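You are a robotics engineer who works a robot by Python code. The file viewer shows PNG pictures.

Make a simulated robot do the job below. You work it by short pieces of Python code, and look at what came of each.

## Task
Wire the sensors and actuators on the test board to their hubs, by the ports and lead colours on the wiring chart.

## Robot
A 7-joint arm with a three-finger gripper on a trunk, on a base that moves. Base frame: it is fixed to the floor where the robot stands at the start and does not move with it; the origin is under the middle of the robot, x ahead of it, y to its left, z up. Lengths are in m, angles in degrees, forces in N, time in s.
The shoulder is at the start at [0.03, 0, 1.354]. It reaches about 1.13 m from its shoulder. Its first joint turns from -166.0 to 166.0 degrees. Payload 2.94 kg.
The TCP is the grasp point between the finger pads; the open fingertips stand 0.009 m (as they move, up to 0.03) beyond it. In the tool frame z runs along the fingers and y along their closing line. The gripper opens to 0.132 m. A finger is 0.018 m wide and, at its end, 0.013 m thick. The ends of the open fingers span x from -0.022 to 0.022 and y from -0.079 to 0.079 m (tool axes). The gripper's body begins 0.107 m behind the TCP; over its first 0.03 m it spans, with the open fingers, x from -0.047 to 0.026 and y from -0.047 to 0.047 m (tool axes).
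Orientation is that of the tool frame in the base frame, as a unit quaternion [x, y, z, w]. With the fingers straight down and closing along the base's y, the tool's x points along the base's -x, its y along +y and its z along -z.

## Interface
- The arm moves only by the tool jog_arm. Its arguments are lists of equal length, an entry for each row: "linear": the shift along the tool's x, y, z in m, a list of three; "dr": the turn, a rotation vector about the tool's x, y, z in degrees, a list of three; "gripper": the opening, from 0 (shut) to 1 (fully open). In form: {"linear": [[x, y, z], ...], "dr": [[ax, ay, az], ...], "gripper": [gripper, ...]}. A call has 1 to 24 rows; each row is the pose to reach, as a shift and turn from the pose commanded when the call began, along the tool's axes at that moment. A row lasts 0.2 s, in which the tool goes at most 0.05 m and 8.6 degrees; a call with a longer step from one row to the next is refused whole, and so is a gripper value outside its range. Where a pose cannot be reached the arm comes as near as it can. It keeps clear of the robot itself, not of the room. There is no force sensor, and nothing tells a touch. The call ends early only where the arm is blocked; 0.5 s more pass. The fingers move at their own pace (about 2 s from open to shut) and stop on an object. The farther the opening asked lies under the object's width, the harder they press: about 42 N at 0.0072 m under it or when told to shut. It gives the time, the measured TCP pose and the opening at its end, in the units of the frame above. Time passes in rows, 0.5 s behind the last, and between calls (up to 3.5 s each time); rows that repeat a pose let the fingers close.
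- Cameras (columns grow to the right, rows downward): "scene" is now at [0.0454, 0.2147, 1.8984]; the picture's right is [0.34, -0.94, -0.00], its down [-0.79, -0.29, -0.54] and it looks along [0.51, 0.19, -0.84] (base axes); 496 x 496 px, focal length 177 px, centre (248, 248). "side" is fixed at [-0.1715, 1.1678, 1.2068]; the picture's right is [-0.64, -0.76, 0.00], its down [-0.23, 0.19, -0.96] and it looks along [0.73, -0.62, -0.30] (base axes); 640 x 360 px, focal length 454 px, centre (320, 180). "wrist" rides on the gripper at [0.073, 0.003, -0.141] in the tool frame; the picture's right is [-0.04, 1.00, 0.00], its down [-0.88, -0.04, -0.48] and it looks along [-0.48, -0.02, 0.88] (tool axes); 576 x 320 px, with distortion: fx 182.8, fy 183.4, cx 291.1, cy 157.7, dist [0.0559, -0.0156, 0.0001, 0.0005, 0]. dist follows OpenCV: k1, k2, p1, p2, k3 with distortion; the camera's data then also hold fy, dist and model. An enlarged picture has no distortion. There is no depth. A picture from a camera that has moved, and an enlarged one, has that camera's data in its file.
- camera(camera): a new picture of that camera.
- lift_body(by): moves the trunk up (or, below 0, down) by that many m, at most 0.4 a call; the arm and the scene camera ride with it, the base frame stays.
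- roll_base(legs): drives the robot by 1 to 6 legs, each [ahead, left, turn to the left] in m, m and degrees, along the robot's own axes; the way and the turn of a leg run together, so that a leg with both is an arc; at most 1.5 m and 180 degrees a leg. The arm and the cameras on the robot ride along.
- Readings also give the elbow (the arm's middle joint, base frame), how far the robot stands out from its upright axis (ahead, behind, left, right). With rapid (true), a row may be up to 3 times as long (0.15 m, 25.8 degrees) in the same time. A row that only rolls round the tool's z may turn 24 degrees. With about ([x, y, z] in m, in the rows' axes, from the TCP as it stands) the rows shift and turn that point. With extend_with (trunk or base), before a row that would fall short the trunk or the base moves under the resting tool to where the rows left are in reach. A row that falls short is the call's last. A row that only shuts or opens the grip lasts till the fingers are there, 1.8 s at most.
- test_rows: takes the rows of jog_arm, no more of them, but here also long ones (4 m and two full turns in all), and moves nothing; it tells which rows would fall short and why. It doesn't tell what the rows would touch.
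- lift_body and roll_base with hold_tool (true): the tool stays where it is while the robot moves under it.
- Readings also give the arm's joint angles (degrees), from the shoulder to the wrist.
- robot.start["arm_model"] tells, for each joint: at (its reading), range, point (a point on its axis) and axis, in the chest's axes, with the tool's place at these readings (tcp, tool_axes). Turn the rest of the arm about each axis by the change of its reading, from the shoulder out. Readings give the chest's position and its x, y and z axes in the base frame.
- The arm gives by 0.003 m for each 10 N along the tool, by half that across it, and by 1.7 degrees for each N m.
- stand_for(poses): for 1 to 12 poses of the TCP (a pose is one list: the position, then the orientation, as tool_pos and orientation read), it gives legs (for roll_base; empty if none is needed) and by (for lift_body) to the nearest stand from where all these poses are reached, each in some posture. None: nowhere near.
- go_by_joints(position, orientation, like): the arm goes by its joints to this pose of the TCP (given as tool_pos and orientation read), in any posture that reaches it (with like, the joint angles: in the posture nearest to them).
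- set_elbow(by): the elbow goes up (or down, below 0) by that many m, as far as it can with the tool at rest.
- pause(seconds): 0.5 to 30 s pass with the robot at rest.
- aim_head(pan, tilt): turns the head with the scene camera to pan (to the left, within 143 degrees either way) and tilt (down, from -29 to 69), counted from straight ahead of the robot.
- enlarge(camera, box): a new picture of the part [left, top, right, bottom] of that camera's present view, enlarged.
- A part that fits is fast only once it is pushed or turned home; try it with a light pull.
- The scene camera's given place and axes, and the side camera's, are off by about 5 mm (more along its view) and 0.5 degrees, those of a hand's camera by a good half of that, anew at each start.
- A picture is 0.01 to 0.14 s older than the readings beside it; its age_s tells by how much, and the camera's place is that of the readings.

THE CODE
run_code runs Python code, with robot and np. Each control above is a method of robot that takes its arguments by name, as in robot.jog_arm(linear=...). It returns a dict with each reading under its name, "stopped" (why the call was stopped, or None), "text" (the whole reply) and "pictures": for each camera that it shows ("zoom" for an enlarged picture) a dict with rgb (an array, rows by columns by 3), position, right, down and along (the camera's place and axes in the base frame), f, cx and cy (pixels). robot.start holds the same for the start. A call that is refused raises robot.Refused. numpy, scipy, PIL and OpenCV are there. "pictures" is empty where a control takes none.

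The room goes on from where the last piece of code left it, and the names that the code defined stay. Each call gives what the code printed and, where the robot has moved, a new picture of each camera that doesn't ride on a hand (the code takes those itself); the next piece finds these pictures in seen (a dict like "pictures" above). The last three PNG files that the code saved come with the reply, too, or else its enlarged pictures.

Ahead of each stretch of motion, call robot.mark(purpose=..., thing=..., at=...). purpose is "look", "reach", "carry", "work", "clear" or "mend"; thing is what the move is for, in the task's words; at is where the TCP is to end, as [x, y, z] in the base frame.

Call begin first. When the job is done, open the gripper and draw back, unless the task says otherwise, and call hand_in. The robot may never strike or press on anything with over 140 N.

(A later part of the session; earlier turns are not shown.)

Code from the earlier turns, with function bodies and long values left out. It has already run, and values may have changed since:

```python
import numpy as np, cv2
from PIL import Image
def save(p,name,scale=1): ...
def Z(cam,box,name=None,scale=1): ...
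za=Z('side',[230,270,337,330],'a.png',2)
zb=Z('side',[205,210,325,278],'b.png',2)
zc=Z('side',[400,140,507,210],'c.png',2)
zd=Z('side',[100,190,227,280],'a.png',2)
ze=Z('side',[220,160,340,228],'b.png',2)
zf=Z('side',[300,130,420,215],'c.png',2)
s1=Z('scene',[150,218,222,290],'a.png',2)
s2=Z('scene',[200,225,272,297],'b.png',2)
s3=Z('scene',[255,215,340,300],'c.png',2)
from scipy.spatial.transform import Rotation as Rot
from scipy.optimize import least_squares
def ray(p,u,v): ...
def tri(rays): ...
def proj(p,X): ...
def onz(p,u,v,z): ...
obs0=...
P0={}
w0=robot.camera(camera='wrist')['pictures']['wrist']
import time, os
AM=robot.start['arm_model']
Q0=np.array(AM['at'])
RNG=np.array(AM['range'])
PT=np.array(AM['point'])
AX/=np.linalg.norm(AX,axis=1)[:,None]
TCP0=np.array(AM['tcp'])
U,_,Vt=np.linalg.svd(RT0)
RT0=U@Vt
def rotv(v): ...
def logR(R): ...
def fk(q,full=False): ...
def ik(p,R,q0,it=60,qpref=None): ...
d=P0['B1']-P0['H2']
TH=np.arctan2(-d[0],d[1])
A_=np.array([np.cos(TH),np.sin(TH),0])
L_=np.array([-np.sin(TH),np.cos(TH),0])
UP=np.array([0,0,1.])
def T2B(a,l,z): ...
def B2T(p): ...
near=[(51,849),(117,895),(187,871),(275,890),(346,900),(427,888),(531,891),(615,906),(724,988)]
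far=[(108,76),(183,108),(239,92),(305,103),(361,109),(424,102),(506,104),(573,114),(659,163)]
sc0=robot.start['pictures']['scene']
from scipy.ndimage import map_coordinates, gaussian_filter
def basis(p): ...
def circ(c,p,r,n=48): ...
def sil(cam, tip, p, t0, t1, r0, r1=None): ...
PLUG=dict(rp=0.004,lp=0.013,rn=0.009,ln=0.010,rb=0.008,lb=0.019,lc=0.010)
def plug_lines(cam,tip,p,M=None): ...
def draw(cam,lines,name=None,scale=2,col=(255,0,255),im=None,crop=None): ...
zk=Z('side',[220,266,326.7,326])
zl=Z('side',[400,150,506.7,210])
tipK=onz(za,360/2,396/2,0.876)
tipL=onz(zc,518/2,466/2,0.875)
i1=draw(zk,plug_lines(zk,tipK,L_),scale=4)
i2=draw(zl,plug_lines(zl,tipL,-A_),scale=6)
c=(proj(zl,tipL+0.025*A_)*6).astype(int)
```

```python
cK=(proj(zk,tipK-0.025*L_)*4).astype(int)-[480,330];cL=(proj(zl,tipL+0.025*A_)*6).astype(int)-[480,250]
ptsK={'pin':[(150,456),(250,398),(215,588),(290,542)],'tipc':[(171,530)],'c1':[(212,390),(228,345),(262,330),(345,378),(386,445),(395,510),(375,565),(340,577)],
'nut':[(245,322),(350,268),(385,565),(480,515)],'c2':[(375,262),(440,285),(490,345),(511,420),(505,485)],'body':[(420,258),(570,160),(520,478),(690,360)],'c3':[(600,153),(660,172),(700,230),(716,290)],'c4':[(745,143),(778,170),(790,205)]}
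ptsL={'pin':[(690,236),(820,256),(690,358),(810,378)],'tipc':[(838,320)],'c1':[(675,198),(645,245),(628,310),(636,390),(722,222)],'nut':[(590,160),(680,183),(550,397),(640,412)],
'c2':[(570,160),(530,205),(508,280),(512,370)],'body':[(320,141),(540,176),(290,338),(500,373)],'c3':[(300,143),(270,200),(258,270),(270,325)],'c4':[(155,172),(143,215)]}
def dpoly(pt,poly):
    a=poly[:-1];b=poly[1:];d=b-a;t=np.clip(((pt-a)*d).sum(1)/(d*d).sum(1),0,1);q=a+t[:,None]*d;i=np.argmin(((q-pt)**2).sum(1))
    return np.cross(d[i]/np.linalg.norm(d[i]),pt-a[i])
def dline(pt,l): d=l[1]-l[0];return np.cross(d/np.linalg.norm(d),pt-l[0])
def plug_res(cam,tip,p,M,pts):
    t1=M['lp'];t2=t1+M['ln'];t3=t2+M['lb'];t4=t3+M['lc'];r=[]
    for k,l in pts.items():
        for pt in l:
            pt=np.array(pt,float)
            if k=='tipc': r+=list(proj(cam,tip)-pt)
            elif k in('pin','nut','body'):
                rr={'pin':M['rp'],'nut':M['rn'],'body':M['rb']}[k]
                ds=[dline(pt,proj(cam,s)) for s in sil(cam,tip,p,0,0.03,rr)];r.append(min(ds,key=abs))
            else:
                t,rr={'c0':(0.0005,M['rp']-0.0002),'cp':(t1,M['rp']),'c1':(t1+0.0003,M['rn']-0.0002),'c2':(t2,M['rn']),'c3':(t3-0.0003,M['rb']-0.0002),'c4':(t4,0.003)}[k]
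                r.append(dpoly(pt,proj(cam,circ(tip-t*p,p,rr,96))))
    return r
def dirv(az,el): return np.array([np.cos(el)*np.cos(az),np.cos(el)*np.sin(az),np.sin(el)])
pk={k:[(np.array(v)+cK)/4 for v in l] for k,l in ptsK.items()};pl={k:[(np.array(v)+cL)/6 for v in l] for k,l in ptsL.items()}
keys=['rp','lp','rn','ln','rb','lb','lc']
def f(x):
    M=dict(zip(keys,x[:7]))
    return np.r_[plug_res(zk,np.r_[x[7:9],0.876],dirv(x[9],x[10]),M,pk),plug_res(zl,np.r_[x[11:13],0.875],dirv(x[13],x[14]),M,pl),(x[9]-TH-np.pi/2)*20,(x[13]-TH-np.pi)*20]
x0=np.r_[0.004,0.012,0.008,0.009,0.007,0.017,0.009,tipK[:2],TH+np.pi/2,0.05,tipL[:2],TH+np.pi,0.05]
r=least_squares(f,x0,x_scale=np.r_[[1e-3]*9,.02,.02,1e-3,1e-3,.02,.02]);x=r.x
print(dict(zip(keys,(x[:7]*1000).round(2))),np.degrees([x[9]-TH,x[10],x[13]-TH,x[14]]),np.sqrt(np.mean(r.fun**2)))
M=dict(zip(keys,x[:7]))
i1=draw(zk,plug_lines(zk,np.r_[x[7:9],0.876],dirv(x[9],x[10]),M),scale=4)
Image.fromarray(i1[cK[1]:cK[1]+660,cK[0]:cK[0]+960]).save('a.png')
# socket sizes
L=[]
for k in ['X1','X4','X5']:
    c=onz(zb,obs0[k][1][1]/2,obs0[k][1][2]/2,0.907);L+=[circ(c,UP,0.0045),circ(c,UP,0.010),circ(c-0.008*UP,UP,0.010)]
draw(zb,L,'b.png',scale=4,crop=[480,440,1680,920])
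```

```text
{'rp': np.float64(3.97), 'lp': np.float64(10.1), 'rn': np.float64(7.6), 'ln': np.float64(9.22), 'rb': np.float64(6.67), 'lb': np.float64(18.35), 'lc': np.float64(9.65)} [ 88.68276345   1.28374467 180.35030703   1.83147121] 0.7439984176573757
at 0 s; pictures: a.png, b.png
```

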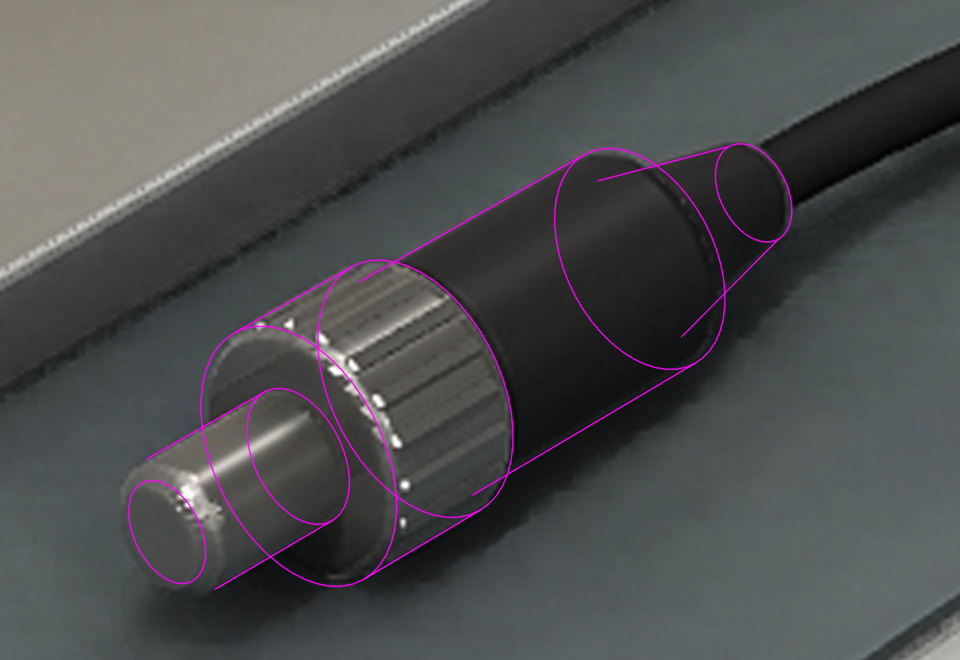

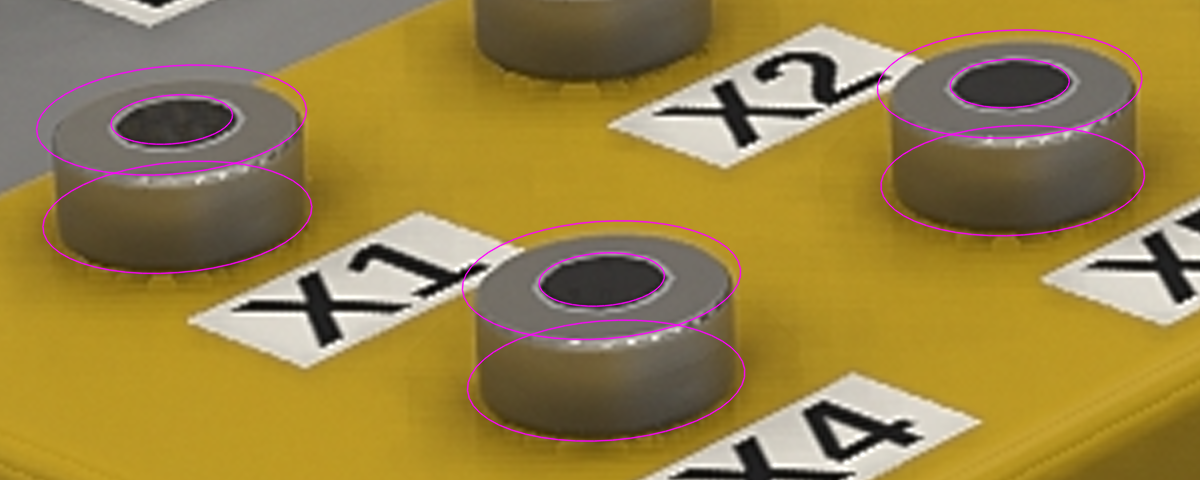

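```python
PLUG=dict(rp=0.004,lp=0.010,rn=0.0076,ln=0.0092,rb=0.0067,lb=0.0183,lc=0.0097)
def Rz(d): return rotv([0,0,np.radians(d)])
def azv(az): return np.cos(np.radians(az))*A_+np.sin(np.radians(az))*L_   # table azimuth
def R_pick(p,phi=26,rho=10):
    # p: direction to the plug's tip; camera on the tip side; two-finger side raised by rho
    p=p/np.linalg.norm(p);u=UP-(UP@p)*p;u/=np.linalg.norm(u);f=np.radians(phi)
    z=p*np.sin(f)-u*np.cos(f);x=p*np.cos(f)+u*np.sin(f);y=np.cross(z,x)
    R=np.c_[x,y,z];Rr=rotv(p*np.radians(rho))
    if (Rr@y)[2]<0: Rr=Rr.T
    return Rr@R
def R_ins(psi,phi=26):
    h=azv(psi);f=np.radians(phi);z=h*np.cos(f)-UP*np.sin(f);x=-UP*np.cos(f)-h*np.sin(f);return np.c_[x,np.cross(z,x),z]
SK={k:v.copy() for k,v in P0.items() if k[0] in 'BYHXQ'}
def chest_from(a,l,hd,z):
    R=Rz(np.degrees(TH)+hd);return T2B(a,l,z)+R@[0.0057,0,0],R
def key_poses():
    K=[]
    for nm,a,l,az in [('L1',.508,.181,180),('L8',.515,-.105,180),('L9',.48,-.156,180),('F',.57,.48,238),('F2',.56,.45,270),('Fl',.53,.83,180),('K0R',.46,.31,270)]:
        R=R_pick(azv(az));K.append((nm,T2B(a,l,.875)-0.027*R[:,2],R))
    for nm,psi in [('B1',0),('B2',-20),('B3',0),('B4',30),('B5',20),('B6',10),('X1',0),('X2',0),('X3',70),('X4',0),('X6',20),('Y1',0),('Y2',0),('H1',35),('H2',10),('Q1',0),('Q4',0),('Q4',25)]:
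        R=R_ins(psi);K.append((nm+'/%d'%psi,SK[nm]+0.025*UP-0.027*R[:,2],R))
    return K
for (a,l,hd,z) in [(-0.04,0.30,20,1.354),(-0.04,0.30,20,1.15)]:
    c,Rc=chest_from(a,l,hd,z);print('stand',a,l,hd,z)
    for nm,p,R in key_poses():
        pc=Rc.T@(p-c);Rcc=Rc.T@R;q0=Q0.copy();w=pc-0.268*Rcc[:,2];q0[0]=-np.degrees(np.arctan2(w[1],w[0]));q0[6]=0
        q,e=ik(pc,Rcc,q0,it=100,qpref=Q0);_,_,ps,as_=fk(q,True)
        print('%7s'%nm,q.round(0),round(e,4),'forearm pitch',np.degrees(-np.arcsin(as_[4][2])).round(0))
```

```text
stand -0.04 0.3 20 1.354
     L1 [ 35.  58.  25.  65.   2.  60. -19.] 0.0 forearm pitch 58.0
     L8 [ 55.  82.   7.  37.  -7.  80. -34.] 0.0 forearm pitch 37.0
     L9 [ 60.  83.   6.  36.  -9.  81. -38.] 0.0 forearm pitch 36.0
      F [ -0.  67.  18.  54.  -9.  68. -35.] 0.0 forearm pitch 49.0
     F2 [ -4.  58.  25.  65. -24.  55. -51.] 0.0 forearm pitch 57.0
     Fl [-15.  89.   2.  30.  23.  77.  24.] 0.0001 forearm pitch 31.0
    K0R [  6.  43.  37.  85. -38.  39. -44.] 0.0 forearm pitch 74.0
   B1/0 [ -29.   71.   20.   55. -110.   46.  144.] 0.0 forearm pitch 56.0
 B2/-20 [-30.  76.  16.  49. -88.  57. 135.] 0.0 forearm pitch 51.0
   B3/0 [ -21.   60.   30.   69. -128.   49.  161.] 0.0 forearm pitch 68.0
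  B4/30 [ -3.  53.  36.  78.  -8. -51.   2.] 0.0 forearm pitch 77.0
  B5/20 [ -2.  51.  38.  81.   2. -54.  -0.] 0.0 forearm pitch 80.0
  B6/10 [  -0.   46.   45.   79. -164.   54.  172.] 0.0307 forearm pitch 80.0
   X1/0 [ -31.   53.   36.   78. -123.   56.  167.] 0.0 forearm pitch 76.0
   X2/0 [ -28.   51.   38.   82. -128.   58.  172.] 0.0 forearm pitch 80.0
  X3/70 [  11.   52.   37.   80.  113.   59. -168.] 0.0 forearm pitch 79.0
   X4/0 [ -35.   51.   38.   81. -120.   58.  170.] 0.0 forearm pitch 80.0
  X6/20 [ -18.   40.   53.   89. -163.   66.  172.] 0.0455 forearm pitch 88.0
   Y1/0 [   3.   46.   44.   82. -161.   57.  172.] 0.0273 forearm pitch 82.0
   Y2/0 [ 10.  47.  41.  86.  10. -59.  -1.] 0.0 forearm pitch 85.0
  H1/35 [  35.   52.   37.   80.  124.   57. -169.] 0.0 forearm pitch 78.0
  H2/10 [  32.   45.   46.   82.  157.   57. -172.] 0.0266 forearm pitch 83.0
   Q1/0 [   9.   37.   57.   92. -164.   70.  172.] 0.0523 forearm pitch 84.0
   Q4/0 [ 15.  41.  53. 102.   4. -79.   1.] 0.0 forearm pitch 75.0
  Q4/25 [  35.   27.   73.   83.  141.   66. -172.] 0.0564 forearm pitch 87.0
stand -0.04 0.3 20 1.15
     L1 [ 35.  37.  25.  73.   2.  73. -19.] 0.0 forearm pitch 45.0
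     L8 [ 55.  60.  11.  47.  -7.  89. -35.] 0.0 forearm pitch 28.0
     L9 [ 60.  61.  10.  46.  -9.  89. -39.] 0.0 forearm pitch 28.0
      F [ -0.  47.  19.  62.  -8.  79. -36.] 0.0 forearm pitch 38.0
     F2 [ -4.  38.  24.  73. -22.  66. -56.] 0.0 forearm pitch 45.0
     Fl [-15.  65.   8.  42.  23.  83.  27.] 0.0 forearm pitch 25.0
    K0R [  6.  20.  33.  95. -29.  52. -56.] 0.0 forearm pitch 58.0
   B1/0 [ -29.   47.   23.   67. -101.   44.  132.] 0.0 forearm pitch 47.0
 B2/-20 [-29.  52.  20.  61. -83.  58. 126.] 0.0 forearm pitch 43.0
   B3/0 [ -21.   36.   30.   81. -119.   43.  148.] 0.0 forearm pitch 57.0
  B4/30 [  -3.   24.   41.   88.  164.   37. -172.] 0.0249 forearm pitch 63.0
  B5/20 [ -2.  25.  36.  95.   2. -40.  -1.] 0.0 forearm pitch 66.0
  B6/10 [  -0.   22.   40.   96. -164.   42.  172.] 0.0095 forearm pitch 67.0
   X1/0 [ -31.   28.   35.   91. -115.   50.  154.] 0.0 forearm pitch 64.0
   X2/0 [ -28.   25.   37.   96. -120.   50.  158.] 0.0 forearm pitch 67.0
  X3/70 [  11.   26.   36.   94.  105.   55. -154.] 0.0 forearm pitch 66.0
   X4/0 [ -35.   25.   36.   95. -112.   52.  156.] 0.0 forearm pitch 67.0
  X6/20 [ -18.   13.   45.  109. -160.   52.  172.] 0.0164 forearm pitch 77.0
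   Y1/0 [   3.   22.   38.  100. -157.   45.  171.] 0.0 forearm pitch 69.0
   Y2/0 [  10.   18.   43.   99. -164.   44.  172.] 0.0162 forearm pitch 70.0
  H1/35 [  35.   26.   36.   94.  116.   50. -155.] 0.0 forearm pitch 65.0
  H2/10 [  32.   21.   38.  101.  152.   46. -170.] 0.0 forearm pitch 70.0
   Q1/0 [   9.    7.   50.  113. -164.   54.  172.] 0.0269 forearm pitch 80.0
   Q4/0 [ 15.   9.  45. 124.   5. -62.  -0.] 0.0 forearm pitch 88.0
  Q4/25 [  35.    7.   49.  116.  137.   58. -172.] 0.0113 forearm pitch 82.0
at 0 s; pictures: none, as the robot has not moved
```

```python
r=robot.camera(camera='wrist');print({k:v for k,v in r.items() if k not in('pictures',)})
print(robot.start['tool_pos'],robot.start['orientation'])
wz1=Z('wrist',[470,20,576,170],'a.png',2)
wz2=Z('wrist',[310,20,510,130],'b.png',2)
for z in (wz1,wz2):print({k:(v if k!='rgb' else v.shape) for k,v in z.items()})
print(robot.test_rows(linear=[[0,0,0.05],[0.1,0,0.1]],dr=[[0,0,0],[0,-40,0]],gripper=[1,1]))
```

```text
{'stopped': None, 'text': 'taken', 'taken': ''}
[0.521, -0.1377, 1.1768] [0.0, 1.0, 0.0, -0.001]
{'position': array([ 0.4499, -0.1366,  1.3178]), 'right': array([ 4.390e-02,  9.991e-01, -4.000e-04]), 'down': array([ 0.8784, -0.0384,  0.4764]), 'along': array([ 0.4759, -0.0213, -0.8792]), 'f': 405.2, 'cx': -63.8, 'cy': 293.8, 'age_s': 0.032, 'rgb': (320, 576, 3)}
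{'position': array([ 0.4499, -0.1366,  1.3178]), 'right': array([ 4.390e-02,  9.991e-01, -4.000e-04]), 'down': array([ 0.8784, -0.0384,  0.4764]), 'along': array([ 0.4759, -0.0213, -0.8792]), 'f': 544.2, 'cx': -50.3, 'cy': 398.4, 'age_s': 0.032, 'rgb': (320, 576, 3)}
{'stopped': None, 'text': 'every row is in reach', 'every row is in reach': '', 'pictures': {}}
at 0 s; pictures: scene, side, a.png, b.png
```

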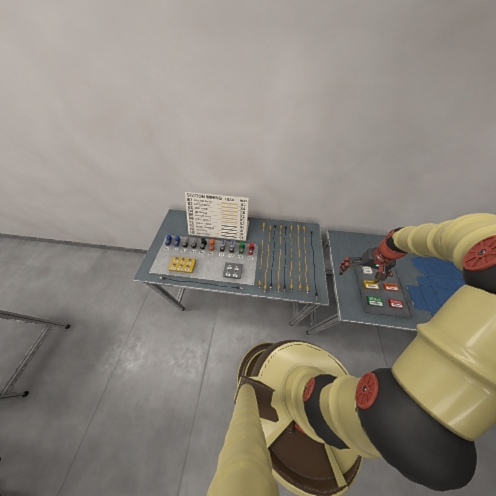

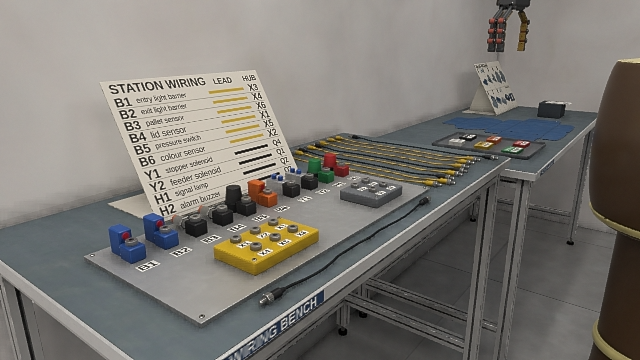

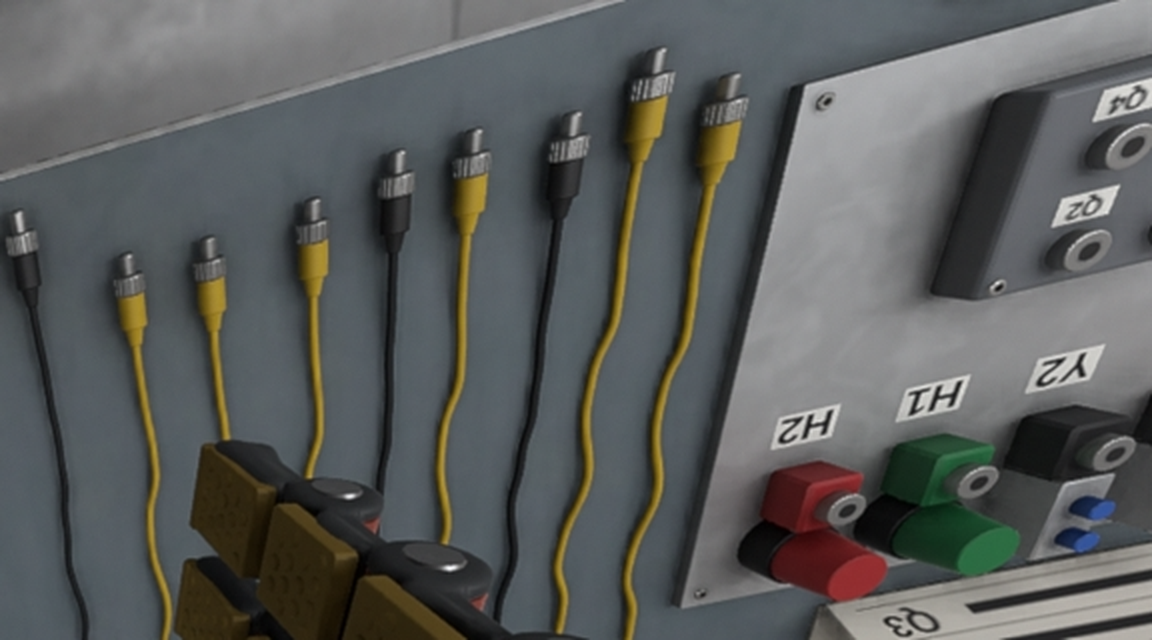

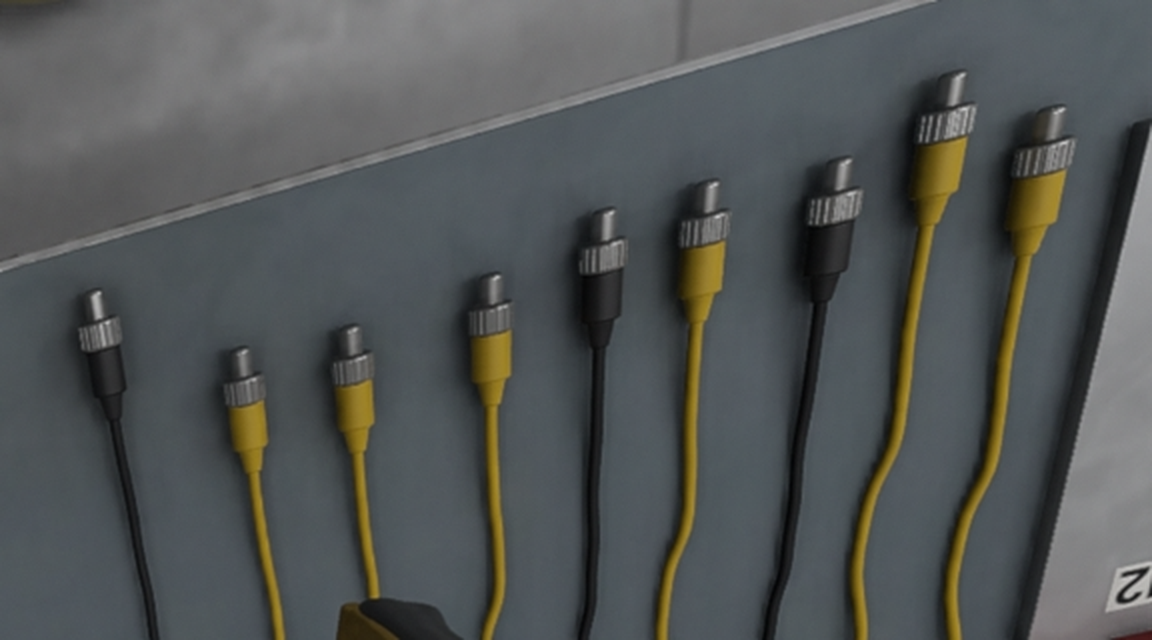

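```python
import pickle
LOG=[]
S={}
def upd(r):
    S['p']=np.array(r['tool_pos']);S['R']=Rot.from_quat(r['orientation']).as_matrix();S['w']=r['width'];S['q']=np.array(r['joint angles'])
    S['c']=np.array(r['chest position']);Rc=np.array(r['chest axes']).T;U,_,Vt=np.linalg.svd(Rc);S['Rc']=U@Vt;S['r']=r;S['t']=r['clock']
    return r
def leg_to(xy,hd):
    x,y,h=S['r']['robot x, y, heading'];d=(Rz(-h)@np.r_[np.array(xy)-[x,y],0])[:2];th=np.radians(hd-h)
    Mx=np.eye(2) if abs(th)<1e-4 else np.array([[np.sin(th),-(1-np.cos(th))],[1-np.cos(th),np.sin(th)]])/th
    v=np.linalg.solve(Mx,d);return [float(v[0]),float(v[1]),float(hd-h)]
upd(robot.start)
tgt=T2B(-0.04,0.30,0)[:2];leg=leg_to(tgt,np.degrees(TH)+20);print(tgt,leg)
robot.mark(purpose='reach',thing='first yellow lead',at=[0.41,0.45,1.18])
r=upd(robot.roll_base(legs=[leg]));print(r['text'])
r=upd(robot.aim_head(pan=-22,tilt=57));print(r['text'])
w1=robot.camera(camera='wrist')['pictures']['wrist'];save(w1,'a.png',2)
```

```text
[-0.10594798  0.28350489] [-0.021079517466223368, 0.30694408985912025, 33.09646321790211]
clock: 2.8
tool_pos: [0.3978, 0.4617, 1.174]
orientation: [-0.295, 0.956, -0.001, 0.0]
width: 0.1322
joint angles: [15.9, 7.6, 30.2, 100.6, 0.0, 41.5, -15.9]
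elbow: [0.1048, 0.3604, 1.726]
trunk travel left (down, up): [-0.418, 0.122]
robot x, y, heading: [-0.1092, 0.2862, 34.3]
stands out: [0.582, 0.288, 0.3, 0.27]
chest position: [-0.1052, 0.2834, 1.3543]
chest axes: [[0.8263, 0.5633, -0.004], [-0.5633, 0.8263, -0.0006], [0.003, 0.0027, 1.0]]
head pan, tilt: [20.2, 56.9]
clock: 4.3
tool_pos: [0.3995, 0.4604, 1.1746]
orientation: [-0.295, 0.956, 0.0, -0.001]
width: 0.1322
joint angles: [15.9, 7.6, 30.2, 100.6, 0.0, 41.5, -15.9]
elbow: [0.1048, 0.3604, 1.726]
trunk travel left (down, up): [-0.418, 0.122]
robot x, y, heading: [-0.1091, 0.2861, 34.3]
stands out: [0.583, 0.288, 0.274, 0.27]
chest position: [-0.1041, 0.2845, 1.3525]
chest axes: [[0.8263, 0.5632, -0.0041], [-0.5632, 0.8263, 0.0001], [0.0034, 0.0023, 1.0]]
head pan, tilt: [-21.9, 56.9]
at 4 s; pictures: scene, side, a.png
```

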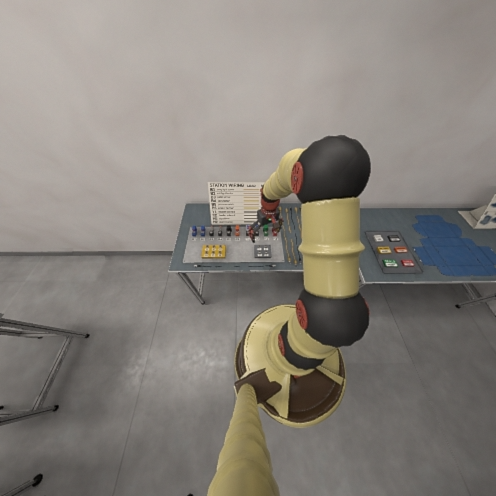

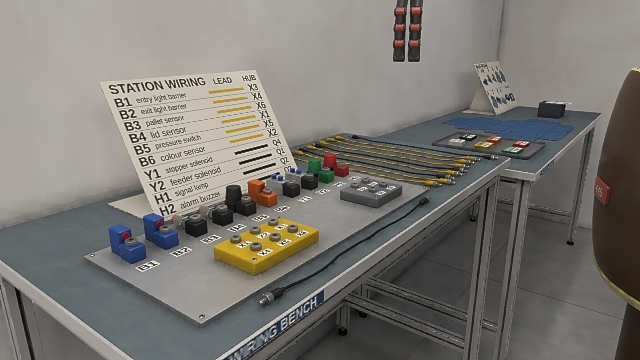

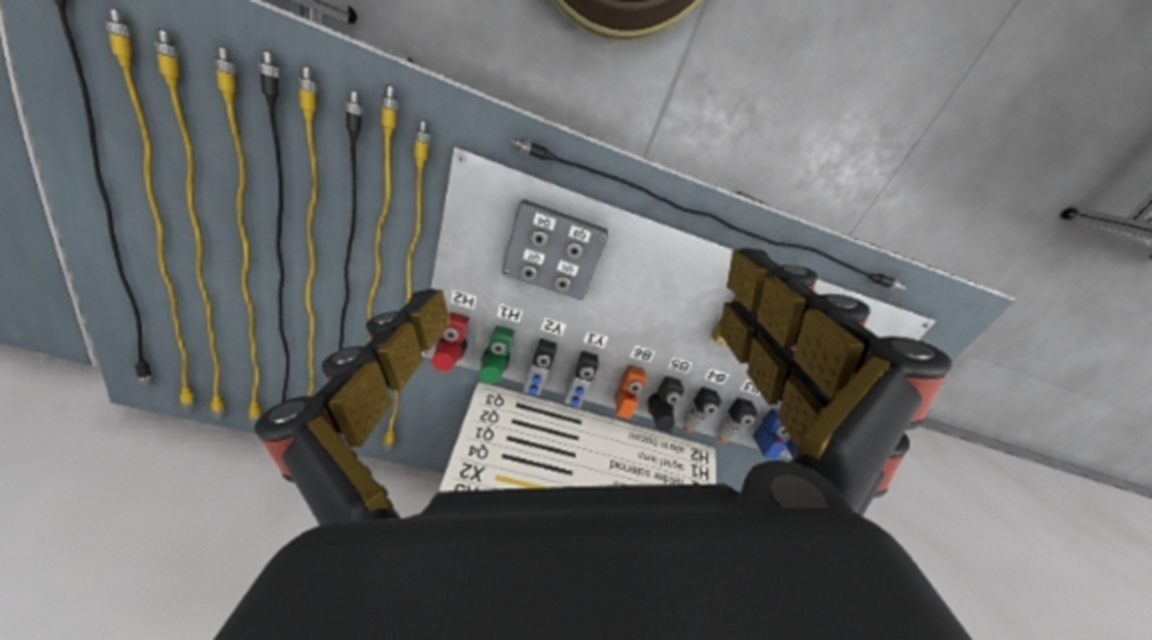

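```python
print({k:(v if k!='rgb' else v.shape) for k,v in w1.items()})
def camR(p): 
    R=np.c_[p['right'],p['down'],p['along']];U,_,Vt=np.linalg.svd(R);return U@Vt
for w,rr in((w0,robot.start),(w1,S['r'])):
    Rt=Rot.from_quat(rr['orientation']).as_matrix()
    print('elbow-cam',np.linalg.norm(np.array(rr['elbow'])-w['position']),'cam in tool',(Rt.T@(w['position']-np.array(rr['tool_pos']))).round(4),np.degrees(logR(Rt.T@camR(w))).round(2))
    x,y,h=rr['robot x, y, heading'];print(' in robot',(Rz(-h)@(w['position']-[x,y,0])).round(4),(Rz(-h)@(np.array(rr['elbow'])-[x,y,0])).round(4))
print({k:(v if k!='rgb' else v.shape) for k,v in seen['scene'].items()})
wz3=Z('wrist',[205,60,345,160],'a.png',2)
wz4=Z('wrist',[210,145,400,225],'b.png',2)
wz5=Z('wrist',[40,0,240,100])
g3=Z('side',[355,0,462,66],'c.png',2)
s4=Z('scene',[172,215,250,293]);s5=Z('scene',[225,215,305,295])
```

```text
{'position': array([0.3371, 0.4208, 1.3154]), 'right': array([-0.5263,  0.8504, -0.0016]), 'down': array([0.748 , 0.4638, 0.4747]), 'along': array([ 0.4044,  0.2487, -0.8801]), 'f': 182.8, 'cx': 291.1, 'cy': 157.7, 'fy': 183.4, 'dist': array([ 0.0559, -0.0156,  0.0001,  0.0005,  0.    ]), 'model': 'radial', 'age_s': 0.037, 'rgb': (320, 576, 3)}
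elbow-cam 0.4770670917177163 cam in tool [ 0.0714  0.0011 -0.1409] [-22.01 -23.03  90.41]
 in robot [ 0.4512 -0.1339  1.3178] [ 0.2214 -0.0521  1.7278]
elbow-cam 0.47560888343259533 cam in tool [ 0.0741  0.0025 -0.1407] [-21.84 -23.02  90.43]
 in robot [ 0.4445 -0.1402  1.3154] [ 0.2186 -0.0592  1.726 ]
{'position': array([-0.1639,  0.4406,  1.8984]), 'right': array([ 0.2137, -0.9769,  0.0015]), 'down': array([-0.8202, -0.1802, -0.5429]), 'along': array([ 0.5306,  0.1148, -0.8398]), 'f': 177.4, 'cx': 248.0, 'cy': 248.0, 'age_s': 0.048, 'rgb': (496, 496, 3)}
at 4 s; pictures: a.png, b.png, c.png
```

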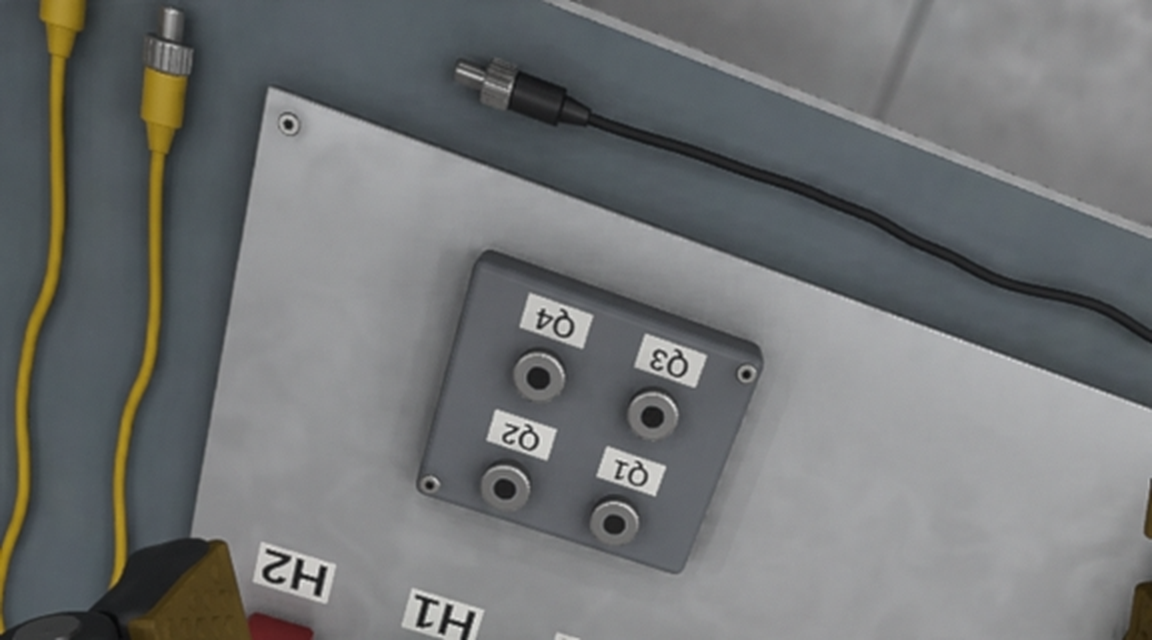

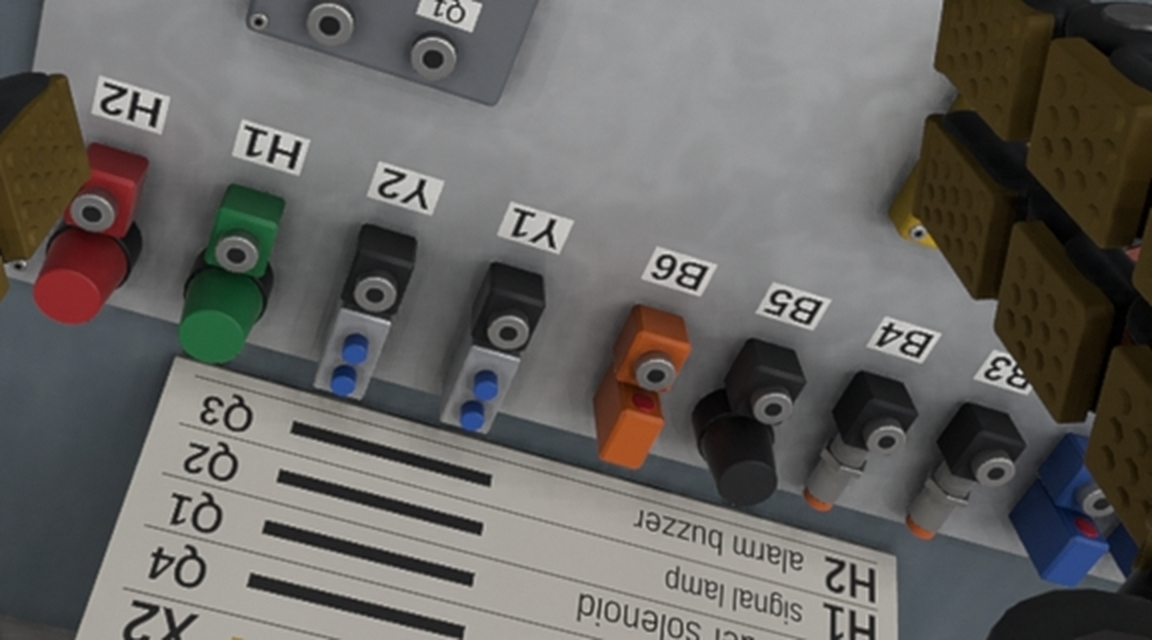

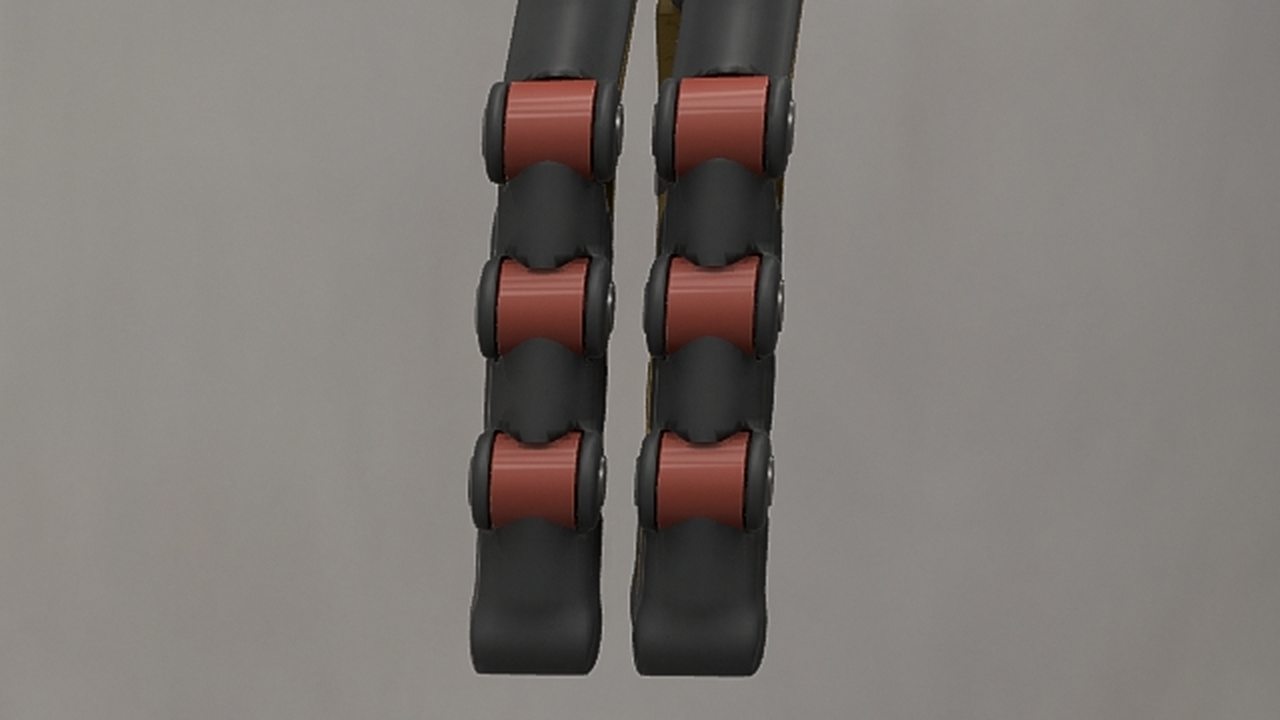

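```python
def gray(p,sig=0.7):
    g=np.asarray(p['rgb']).astype(np.float32).mean(2);return gaussian_filter(g,sig)
def samp(g,uv): return map_coordinates(g,[uv[...,1]-0.5,uv[...,0]-0.5],order=1,mode='nearest')
def find_hole(cam,c,r=0.0045,search=10,uv0=None,g=None):
    g=gray(cam) if g is None else g
    e=proj(cam,circ(c,UP,r,40))[:-1];c0=proj(cam,c)
    if uv0 is not None: e=e-c0+uv0;c0=np.array(uv0,float)
    H,W=g.shape
    if not(6<c0[0]<W-6 and 6<c0[1]<H-6):return None
    t=np.roll(e,-1,0)-np.roll(e,1,0);n=np.c_[t[:,1],-t[:,0]];n/=np.linalg.norm(n,axis=1)[:,None]
    if ((e-c0)*n).sum()<0:n=-n
    def score(o,d=1.0):
        s=samp(g,e+o[...,None,:]+n*d)-samp(g,e+o[...,None,:]-n*d);return (np.sign(s)*np.sqrt(np.abs(s))).mean(-1)
    gx=np.arange(-search,search+.1,0.5);O=np.stack(np.meshgrid(gx,gx),-1);sc=score(O,1.2);i=np.unravel_index(sc.argmax(),sc.shape);o=O[i]
    ds=np.arange(-2,2.01,0.1)
    for it in range(2):
        Pp=e[:,None]+o+n[:,None]*ds[None,:,None];gr=samp(g,Pp+0.6*n[:,None])-samp(g,Pp-0.6*n[:,None])
        j=gr.argmax(1);w=np.clip(gr.max(1),0,None);w=np.minimum(w,np.median(w));dd=ds[j]
        Am=np.c_[n,np.ones(len(n))];ww=w.copy()
        for k in range(4):
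            sol=np.linalg.lstsq(Am*ww[:,None],dd*ww,rcond=None)[0];res=dd-Am@sol;ww=w/np.sqrt(1+(res/0.3)**2)
        o=o+sol[:2]
    return c0+o,float(sc.max()),float(np.median(np.abs(res))),float(sol[2])
# observations: (station, cam-dict, name, uv)
OBS=[]
def addobs(st,cam,names,search=10,uv0s=None,minsc=3.0,PP=None,camp=None):
    g=gray(cam);out=[]
    for k in names:
        r=find_hole(camp or cam,(PP or SK)[k],search=search,uv0=None if uv0s is None else uv0s[k],g=g)
        if r is None: continue
        ok=r[1]>minsc and r[2]<0.35
        out.append('%s:%.1f/%.2f/%.2f%s'%(k,r[1],r[2],r[3],'' if ok else '(x)'))
        if ok: OBS.append((st,cam,k,r[0]))
    print(st,' '.join(out))
for cam,st in((s1,'sc0'),(s2,'sc0'),(zb,'side'),(zd,'side'),(ze,'side'),(zf,'side')):
    u={k:np.array([o[1]/2,o[2]/2]) for k,l in obs0.items() for o in l if o[0] is cam and k in SK}
    addobs(st,cam,list(u),3,u)
u={'Q4':(1130,147),'Q2':(1087,250),'H2':(845,509),'H1':(977,482),'Y2':(1111,452)};addobs('w0',wz1,list(u),3,{k:np.array(v)/2 for k,v in u.items()})
u={'Q4':(538,377),'Q3':(652,416),'Q2':(505,488),'Q1':(614,524)};addobs('w1',wz3,list(u),3,{k:np.array(v)/2 for k,v in u.items()})
u={'H2':(93,213),'H1':(236,254),'Y2':(375,294),'Y1':(509,333),'B6':(656,373),'B5':(773,408),'B4':(887,440),'B3':(996,471)};addobs('w1',wz4,list(u),3,{k:np.array(v)/2 for k,v in u.items()})
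addobs('sc1',s4,[k for k in SK if k[0] in 'BX'],9)
addobs('sc1',s5,[k for k in SK if k[0] in 'Q'],9)
for st,cam,k,uv in OBS:
    if st in('w0','w1','sc1'): print(st,k,(uv-proj(cam,SK[k])).round(1),end='; ')
```

```text
sc0 B1:7.6/0.11/-0.41 B2:7.7/0.12/-0.39 B3:7.8/0.10/-0.45 B4:7.8/0.15/-0.36 B5:7.7/0.08/-0.34 B6:7.6/0.11/-0.39 X1:8.1/0.14/-0.27 X2:8.2/0.11/-0.28 X3:8.0/0.13/-0.30 X4:8.1/0.12/-0.32 X5:8.1/0.16/-0.26 X6:8.1/0.08/-0.32
sc0 Y1:7.8/0.11/-0.41 Y2:7.8/0.11/-0.41 H1:7.6/0.15/-0.37 H2:7.7/0.15/-0.42 Q1:8.0/0.12/-0.40 Q2:7.9/0.13/-0.43 Q3:8.1/0.15/-0.35 Q4:8.1/0.15/-0.43
side X1:7.7/0.14/-0.36 X2:7.6/0.12/-0.39 X3:7.4/0.13/-0.35 X4:7.8/0.19/-0.35 X5:7.7/0.11/-0.41 X6:7.5/0.13/-0.38
side B1:7.1/0.18/-0.61 B2:7.1/0.13/-0.53 B3:7.0/0.18/-0.41 B4:6.7/0.15/-0.37
side B5:6.7/0.20/-0.40 B6:6.2/0.06/-0.45 Y1:6.5/0.11/-0.41 Y2:5.8/0.24/-0.37 H1:5.5/0.20/-0.39
side H2:5.0/0.20/-0.35 Q1:6.2/0.10/-0.41 Q2:6.1/0.11/-0.42 Q3:6.4/0.16/-0.44 Q4:6.3/0.16/-0.37
w0 Q4:7.2/0.25/-0.47 Q2:7.2/0.16/-0.47 H2:7.0/0.20/-0.53 H1:7.0/0.10/-0.51 Y2:6.9/0.16/-0.45
w1 Q4:7.5/0.12/-0.67 Q3:7.7/0.13/-0.64 Q2:7.4/0.07/-0.65 Q1:7.4/0.10/-0.63
w1 H2:6.9/0.15/-0.64 H1:6.9/0.14/-0.64 Y2:7.0/0.08/-0.62 Y1:7.3/0.10/-0.60 B6:7.0/0.08/-0.66 B5:7.0/0.11/-0.64 B4:7.2/0.12/-0.57 B3:7.2/0.11/-0.51
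sc1 B1:7.6/0.11/-0.29 B2:7.5/0.18/-0.38 B3:7.8/0.10/-0.42 B4:7.8/0.13/-0.43 B5:7.6/0.11/-0.31 B6:7.5/0.13/-0.34 X1:7.9/0.14/-0.36 X2:7.9/0.20/-0.32 X3:7.9/0.14/-0.37 X4:7.9/0.16/-0.43 X5:7.8/0.11/-0.32 X6:7.9/0.15/-0.35
sc1 Q1:7.9/0.11/-0.31 Q2:7.8/0.11/-0.40 Q3:7.8/0.12/-0.36 Q4:7.7/0.11/-0.39
w0 Q4 [-40.6  18.6]; w0 Q2 [-38.4  15.8]; w0 H2 [-30.4   9.5]; w0 H1 [-33.9  10.9]; w0 Y2 [-37.3  12.3]; w1 Q4 [-13.2   2.7]; w1 Q3 [-15.3   2.1]; w1 Q2 [-12.8   0.5]; w1 Q1 [-14.9   0.2]; w1 H2 [-7.9 -2.9]; w1 H1 [-10.5  -2.8]; w1 Y2 [-13.2  -2.9]; w1 Y1 [-15.5  -2.9]; w1 B6 [-17.4  -3. ]; w1 B5 [-19.3  -3. ]; w1 B4 [-21.5  -2.9]; w1 B3 [-23.5  -2.8]; sc1 B1 [-2.5 -1. ]; sc1 B2 [-2.3 -1. ]; sc1 B3 [-2.1 -1.1]; sc1 B4 [-2.  -0.8]; sc1 B5 [-2.2 -0.7]; sc1 B6 [-2.4 -0.6]; sc1 X1 [-1.7  0.2]; sc1 X2 [-2. -0.]; sc1 X3 [-2.1 -0. ]; sc1 X4 [-1.4  0. ]; sc1 X5 [-2.1  0.1]; sc1 X6 [-1.9  0.2]; sc1 Q1 [-2.3  0.2]; sc1 Q2 [-2.3  0.3]; sc1 Q3 [-2.5  0.3]; sc1 Q4 [-2.6  0.3];
at 4 s; pictures: none, as the robot has not moved
```

```python
def corr(cam,*dl):
    c=dict(cam);R=camR(cam);p=np.array(cam['position'],float)
    for d in dl:
        p=p+R@d[:3];R=R@rotv(d[3:])
    c.update(position=p,right=R[:,0],down=R[:,1],along=R[:,2]);return c
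def kind(st): return 'side' if st=='side' else 'scene' if st.startswith('sc') else 'wrist'
NAMES=list(SK)
def run_ba(sn=(0.001,0.1),verbose=True):
    sts=sorted({o[0] for o in OBS if o[0]!='side'});nL=len(NAMES)
    groups={}
    for st,cam,k,uv in OBS: groups.setdefault((st,id(cam)),[st,cam,[],[]]);g=groups[(st,id(cam))];g[2].append(NAMES.index(k));g[3].append(uv)
    X0=np.array([P0[k] for k in NAMES])
    def un(x): return dict(side=x[:6],scene=x[6:12],wrist=x[12:18]),{s:x[18+6*i:24+6*i] for i,s in enumerate(sts)},X0+x[18+6*len(sts):].reshape(-1,3)
    dev=[i for i,k in enumerate(NAMES) if k[0] in 'BYH'];hub=[i for i,k in enumerate(NAMES) if k[0] in 'XQ']
    def f(x,parts=False):
        m,s,X=un(x);r=[];pr={}
        for st,cam,idx,uv in groups.values():
            c=corr(cam,m[kind(st)],*([s[st]] if st in s else []));e=(proj(c,X[idx])-np.array(uv));r.append(e.ravel()/0.2);pr.setdefault(st,[]).append(e)
        if parts:return pr
        rd=np.radians
        r+=[m['side']/[.004,.004,.008,rd(.4),rd(.4),rd(.4)],m['scene']/[.004,.004,.008,rd(.4),rd(.4),rd(.4)],m['wrist']/[.002,.002,.004,rd(.25),rd(.25),rd(.25)]]
        r+=[v/np.r_[[sn[0]]*3,[rd(sn[1])]*3] for v in s.values()]
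        r+=[(X[dev,2]-X[dev,2].mean())/5e-5,(X[hub,2]-X[hub,2].mean())/5e-5]
        return np.concatenate(r)
    x0=np.zeros(18+6*len(sts)+3*nL)
    R_=least_squares(f,x0,x_scale=1e-3);m,s,X=un(R_.x)
    if verbose:
        print('cost',2*R_.cost,len(R_.fun))
        for k,v in list(m.items())+list(s.items()):print(k,(v[:3]*1e3).round(1),np.degrees(v[3:]).round(2))
        for k,v in f(R_.x,True).items():print(k,'rms',np.sqrt((np.vstack(v)**2).mean()).round(2))
    return m,s,dict(zip(NAMES,X))
m,s,X=run_ba()
for k,v in X.items():print(k,B2T(v).round(4))
```

```text
cost 18.305755239239822 208
side [ 1.5  4.1 -0.7] [-0.3  -0.16  0.12]
scene [ 3.3 -3.6  7. ] [-0.03  0.41  0.35]
wrist [ 0.4 -0.1 -4.1] [-0.02 -0.15 -0.09]
sc0 [ 0.2 -0.4  0.1] [ 0.02  0.03 -0.01]
sc1 [0.  0.2 0. ] [-0.02 -0.    0.03]
w0 [ 0.  -0.4  0.3] [ 0.06 -0.03 -0.02]
w1 [ 0.   0.3 -0.6] [-0.07  0.    0.01]
sc0 rms 0.05
side rms 0.04
w0 rms 0.03
w1 rms 0.05
sc1 rms 0.06
B1 [0.7311 0.8309 0.8957]
B2 [0.7303 0.7688 0.8957]
B3 [0.7298 0.7065 0.8957]
B4 [0.7291 0.6442 0.8957]
B5 [0.7284 0.5821 0.8957]
B6 [0.7278 0.5198 0.8957]
Y1 [0.727  0.4445 0.8957]
Y2 [0.7263 0.3793 0.8957]
H1 [0.7256 0.314  0.8957]
H2 [0.725  0.2488 0.8957]
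X1 [0.6093 0.7208 0.8936]
X2 [0.6089 0.6766 0.8936]
X3 [0.6084 0.6323 0.8936]
X4 [0.5631 0.7212 0.8936]
X5 [0.5627 0.677  0.8936]
X6 [0.5622 0.6329 0.8936]
Q1 [0.6057 0.3694 0.8936]
Q2 [0.6052 0.3252 0.8936]
Q3 [0.5595 0.3699 0.8936]
Q4 [0.559  0.3257 0.8936]
at 4 s; pictures: none, as the robot has not moved
```

```python
CAL=dict(m);SK=dict(X)
def C(cam):
    p=np.array(cam['position'])
    k='side' if np.linalg.norm(p-[-0.1715,1.1678,1.2068])<0.01 else 'scene' if p[2]>1.5 and cam['rgb'].shape[0]==496 else 'wrist'
    return corr(cam,CAL[k])
def set_table():
    global TH,A_,L_
    d=SK['B1']-SK['H2'];TH=np.arctan2(-d[0],d[1]);A_=np.array([np.cos(TH),np.sin(TH),0]);L_=np.array([-np.sin(TH),np.cos(TH),0])
set_table();print(np.degrees(TH))
def hit_cyl(o,P,tip,p,t0,t1,r):
    # does the segment P->o pass through the solid cylinder?
    d=o-P;tP=-(P-tip)@p;td=-d@p
    Pp=(P-tip)+tP[:,None]*p;dp=d+td[:,None]*p
    a=(dp*dp).sum(1);b=(Pp*dp).sum(1);c=(Pp*Pp).sum(1)-r*r;D=b*b-a*c;ok=D>0;sq=np.sqrt(np.where(ok,D,0))
    s0=(-b-sq)/a;s1=(-b+sq)/a
    td=np.where(np.abs(td)<1e-9,1e-9,td);u0=(t0-tP)/td;u1=(t1-tP)/td
    lo=np.maximum(np.maximum(s0,np.minimum(u0,u1)),0);hi=np.minimum(s1,np.maximum(u0,u1))
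    return ok&(hi>lo)
def hit_box(o,P,c,R,lo,hi):
    Pl=(P-c)@R;dl=(o-P)@R;dl=np.where(np.abs(dl)<1e-9,1e-9,dl);a=(np.array(lo)-Pl)/dl;b=(np.array(hi)-Pl)/dl
    t0=np.minimum(a,b).max(1);t1=np.maximum(a,b).min(1);return (t1>np.maximum(t0,0))&(t0<1)
def plug_samples(cam,tip,p,M=None):
    M=M or PLUG;t1=M['lp'];t2=t1+M['ln'];t3=t2+M['lb'];t4=t3+M['lc'];o=np.array(cam['position'])
    Ps=[];Ts=[];Gs=[]
    for gi,(a,b,r,n) in enumerate([(0.0013,t1-0.0003,M['rp'],12),(t1+0.001,t2-0.0007,M['rn'],10),(t2+0.0007,t3-0.001,M['rb'],14)]):
        for l in sil(cam,tip,p,a,b,r):
            s=np.linspace(0,1,n)[:,None];Ps.append(l[0]*(1-s)+l[1]*s);Ts.append(np.tile(p,(n,1)));Gs+=[gi]*n
    for l in sil(cam,tip,p,t3+0.001,t4-0.001,0.0048,0.0032):
        s=np.linspace(0,1,6)[:,None];Ps.append(l[0]*(1-s)+l[1]*s);Ts.append(np.tile(l[1]-l[0],(6,1)));Gs+=[3]*6
    v=o-tip;v/=np.linalg.norm(v);cs=v@p;vp=v-cs*p;vp/=np.linalg.norm(vp);w=np.cross(p,vp)
    def arc(t,r,near,gi,n,ch=0.0,sg=1,span=60):
        an=np.radians(np.linspace(-span,span,n))[:,None];rad=(1 if near else -1)*vp*np.cos(an)+w*np.sin(an)
        c=tip-t*p+r*rad
        if ch:  # rounded edge of radius ch: shift to its silhouette
            tg=np.cross(p,rad);nn=np.cross(tg,v);nn/=np.linalg.norm(nn,axis=1)[:,None];nn*=np.sign(nn@p*sg)[:,None]
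            c=c-ch*rad-ch*sg*p+ch*nn
        Ps.append(c);Ts.append(np.cross(p,rad));Gs.extend([gi]*n)
    arc(0,M['rp'],cs<0,4,10,0.001,1,50)
    arc(t1,M['rn'],cs<0,5,14,0.0006,1,70)
    arc(t2,M['rb'] if cs<0 else M['rn'],True,6,12)
    arc(t3,M['rb'],cs>0,7,12,0.0006,-1,70)
    P=np.vstack(Ps);T=np.vstack(Ts);G=np.array(Gs);vis=np.ones(len(P),bool)
    for a,b,r in[(0,t1,M['rp']),(t1,t2,M['rn']),(t2,t3,M['rb'])]: vis&=~hit_cyl(o,P,tip,p,a+0.0005,b-0.0005,r-0.0005)
    return P[vis],T[vis],G[vis]
def fit_plug(cams,tip,p,ks=(6,4,3,2,1.5,1.5),prior=None,occ=None,M=None,verbose=True):
    ims=[gaussian_filter(np.sqrt(np.asarray(c['rgb']).astype(np.float32))*16,(0.7,0.7,0)) for c in cams]
    tip=np.array(tip,float);p=np.array(p,float);p/=np.linalg.norm(p);dbg=[]
    for k in ks:
        data=[];dbg=[]
        for cam,im in zip(cams,ims):
            P,T,G=plug_samples(cam,tip,p,M)
            if occ is not None: v=~occ(np.array(cam['position']),P);P,T,G=P[v],T[v],G[v]
            uv=proj(cam,P);H,W=im.shape[:2];v=(uv[:,0]>3)&(uv[:,0]<W-3)&(uv[:,1]>3)&(uv[:,1]<H-3);P,T,G,uv=P[v],T[v],G[v],uv[v]
            if len(P)==0: dbg.append(np.zeros((0,3)));continue
            t=proj(cam,P+1e-4*T/np.linalg.norm(T,axis=1)[:,None])-uv;t/=np.linalg.norm(t,axis=1)[:,None];n=np.c_[t[:,1],-t[:,0]]
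            ds=np.arange(-k,k+.01,0.1);Pp=uv[:,None]+n[:,None]*ds[None,:,None];gr=0
            for ch in range(3):
                g=0
                for tt in(-1,0,1): g=g+samp(im[...,ch],Pp+0.6*n[:,None]+tt*t[:,None])-samp(im[...,ch],Pp-0.6*n[:,None]+tt*t[:,None])
                gr=gr+(g/3)**2
            gr=np.sqrt(gr);pk=np.zeros_like(gr);pk[:,1:-1]=np.where((gr[:,1:-1]>=gr[:,:-2])&(gr[:,1:-1]>=gr[:,2:]),gr[:,1:-1],0)
            j=(np.sqrt(pk)*np.exp(-0.5*(ds/(0.8*k))**2)).argmax(1);mag=pk[np.arange(len(j)),j];w=np.clip((mag-2)/10,0,1)*np.where(G==3,0.4,1)
            tg=uv+n*ds[j][:,None];data.append((cam,P-tip,n,tg,w));dbg.append(np.c_[tg,w])
        a,b=basis(p)
        def f(x):
            Rr=rotv(a*x[3]+b*x[4]);r=[]
            for cam,Pl,n,tg,w in data:
                e=((proj(cam,tip+x[:3]+Pl@Rr.T)-tg)*n).sum(1);sc=max(0.4,k/4);r.append(w*np.sign(e)*sc*np.sqrt(np.log1p((e/sc)**2))/0.8)
            if prior is not None:r.append(prior(tip+x[:3],Rr@p))
            r.append(x/[.05,.05,.05,2,2]);return np.concatenate(r)
        R_=least_squares(f,np.zeros(5),x_scale=[1e-3]*3+[.03]*2);x=R_.x;tip=tip+x[:3];p=rotv(a*x[3]+b*x[4])@p
    cov=np.linalg.inv(R_.jac.T@R_.jac)
    if verbose:
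        print('  fit sd mm',(np.sqrt(np.diag(cov))[:3]*1e3).round(2),'deg',np.degrees(np.sqrt(np.diag(cov))[3:]).round(2),'n/med',[(int((w>.3).sum()),round(float(np.median(np.abs(((proj(cam,tip+Pl)-tg)*n).sum(1))[w>.3])),2)) for cam,Pl,n,tg,w in data if (w>.3).any()])
    return tip,p,dbg
def tile(cam,centre,half,size=420,lines=(),pts=None,lines2=()):
    # crop round a 3D point, half in metres
    uv=proj(cam,centre);h=half*cam['f']/((centre-cam['position'])@cam['along']);s=size/(2*h)
    Mx=np.array([[s,0,(h-uv[0]+0.5)*s-0.5],[0,s,(h-uv[1]+0.5)*s-0.5]])
    im=cv2.warpAffine(np.asarray(cam['rgb']).astype(np.uint8),Mx,(size,size),flags=cv2.INTER_CUBIC)
    c=dict(cam);c.update(f=cam['f']*s,cx=(cam['cx']-uv[0]+h)*s,cy=(cam['cy']-uv[1]+h)*s)
    draw(c,lines,scale=1,im=im);draw(c,lines2,scale=1,im=im,col=(0,255,255))
    if pts is not None:
        for x,y,w in pts:
            if w>0.3: cv2.circle(im,(int(round(((x-uv[0]+h)*s-0.5)*16)),int(round(((y-uv[1]+h)*s-0.5)*16))),16,(0,255,0),-1,cv2.LINE_AA,4)
    return im
def show(ims,name='a.png'): Image.fromarray(np.hstack(ims)).save(name)
t0,e=tri([ray(C(wz3),171/2,10/2),ray(C(zc),518/2,466/2),ray(C(wz2),1053/2,107/2)]);print(B2T(t0),e)
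cams=[C(wz3),C(zl),C(wz2)]
tip,p,dbg=fit_plug(cams,t0,-A_+0.03*UP);print(B2T(tip),B2T(p))
show([tile(c,tip-0.024*p,0.03,lines=plug_lines(c,tip,p),pts=d) for c,d in zip(cams,dbg)])
```

```text
12.296565912112726
[0.48326563 0.17589505 0.86103752] [np.float64(0.0002288111303800649), np.float64(0.00027014976349038795), np.float64(0.00013985417401971096)]
  fit sd mm [0.1  0.16 0.11] deg [0.27 0.38] n/med [(106, 0.38), (107, 0.39), (97, 0.36)]
[0.48389582 0.17599717 0.86041385] [-0.99918447 -0.03914708  0.00989476]
at 4 s; pictures: a.png
```

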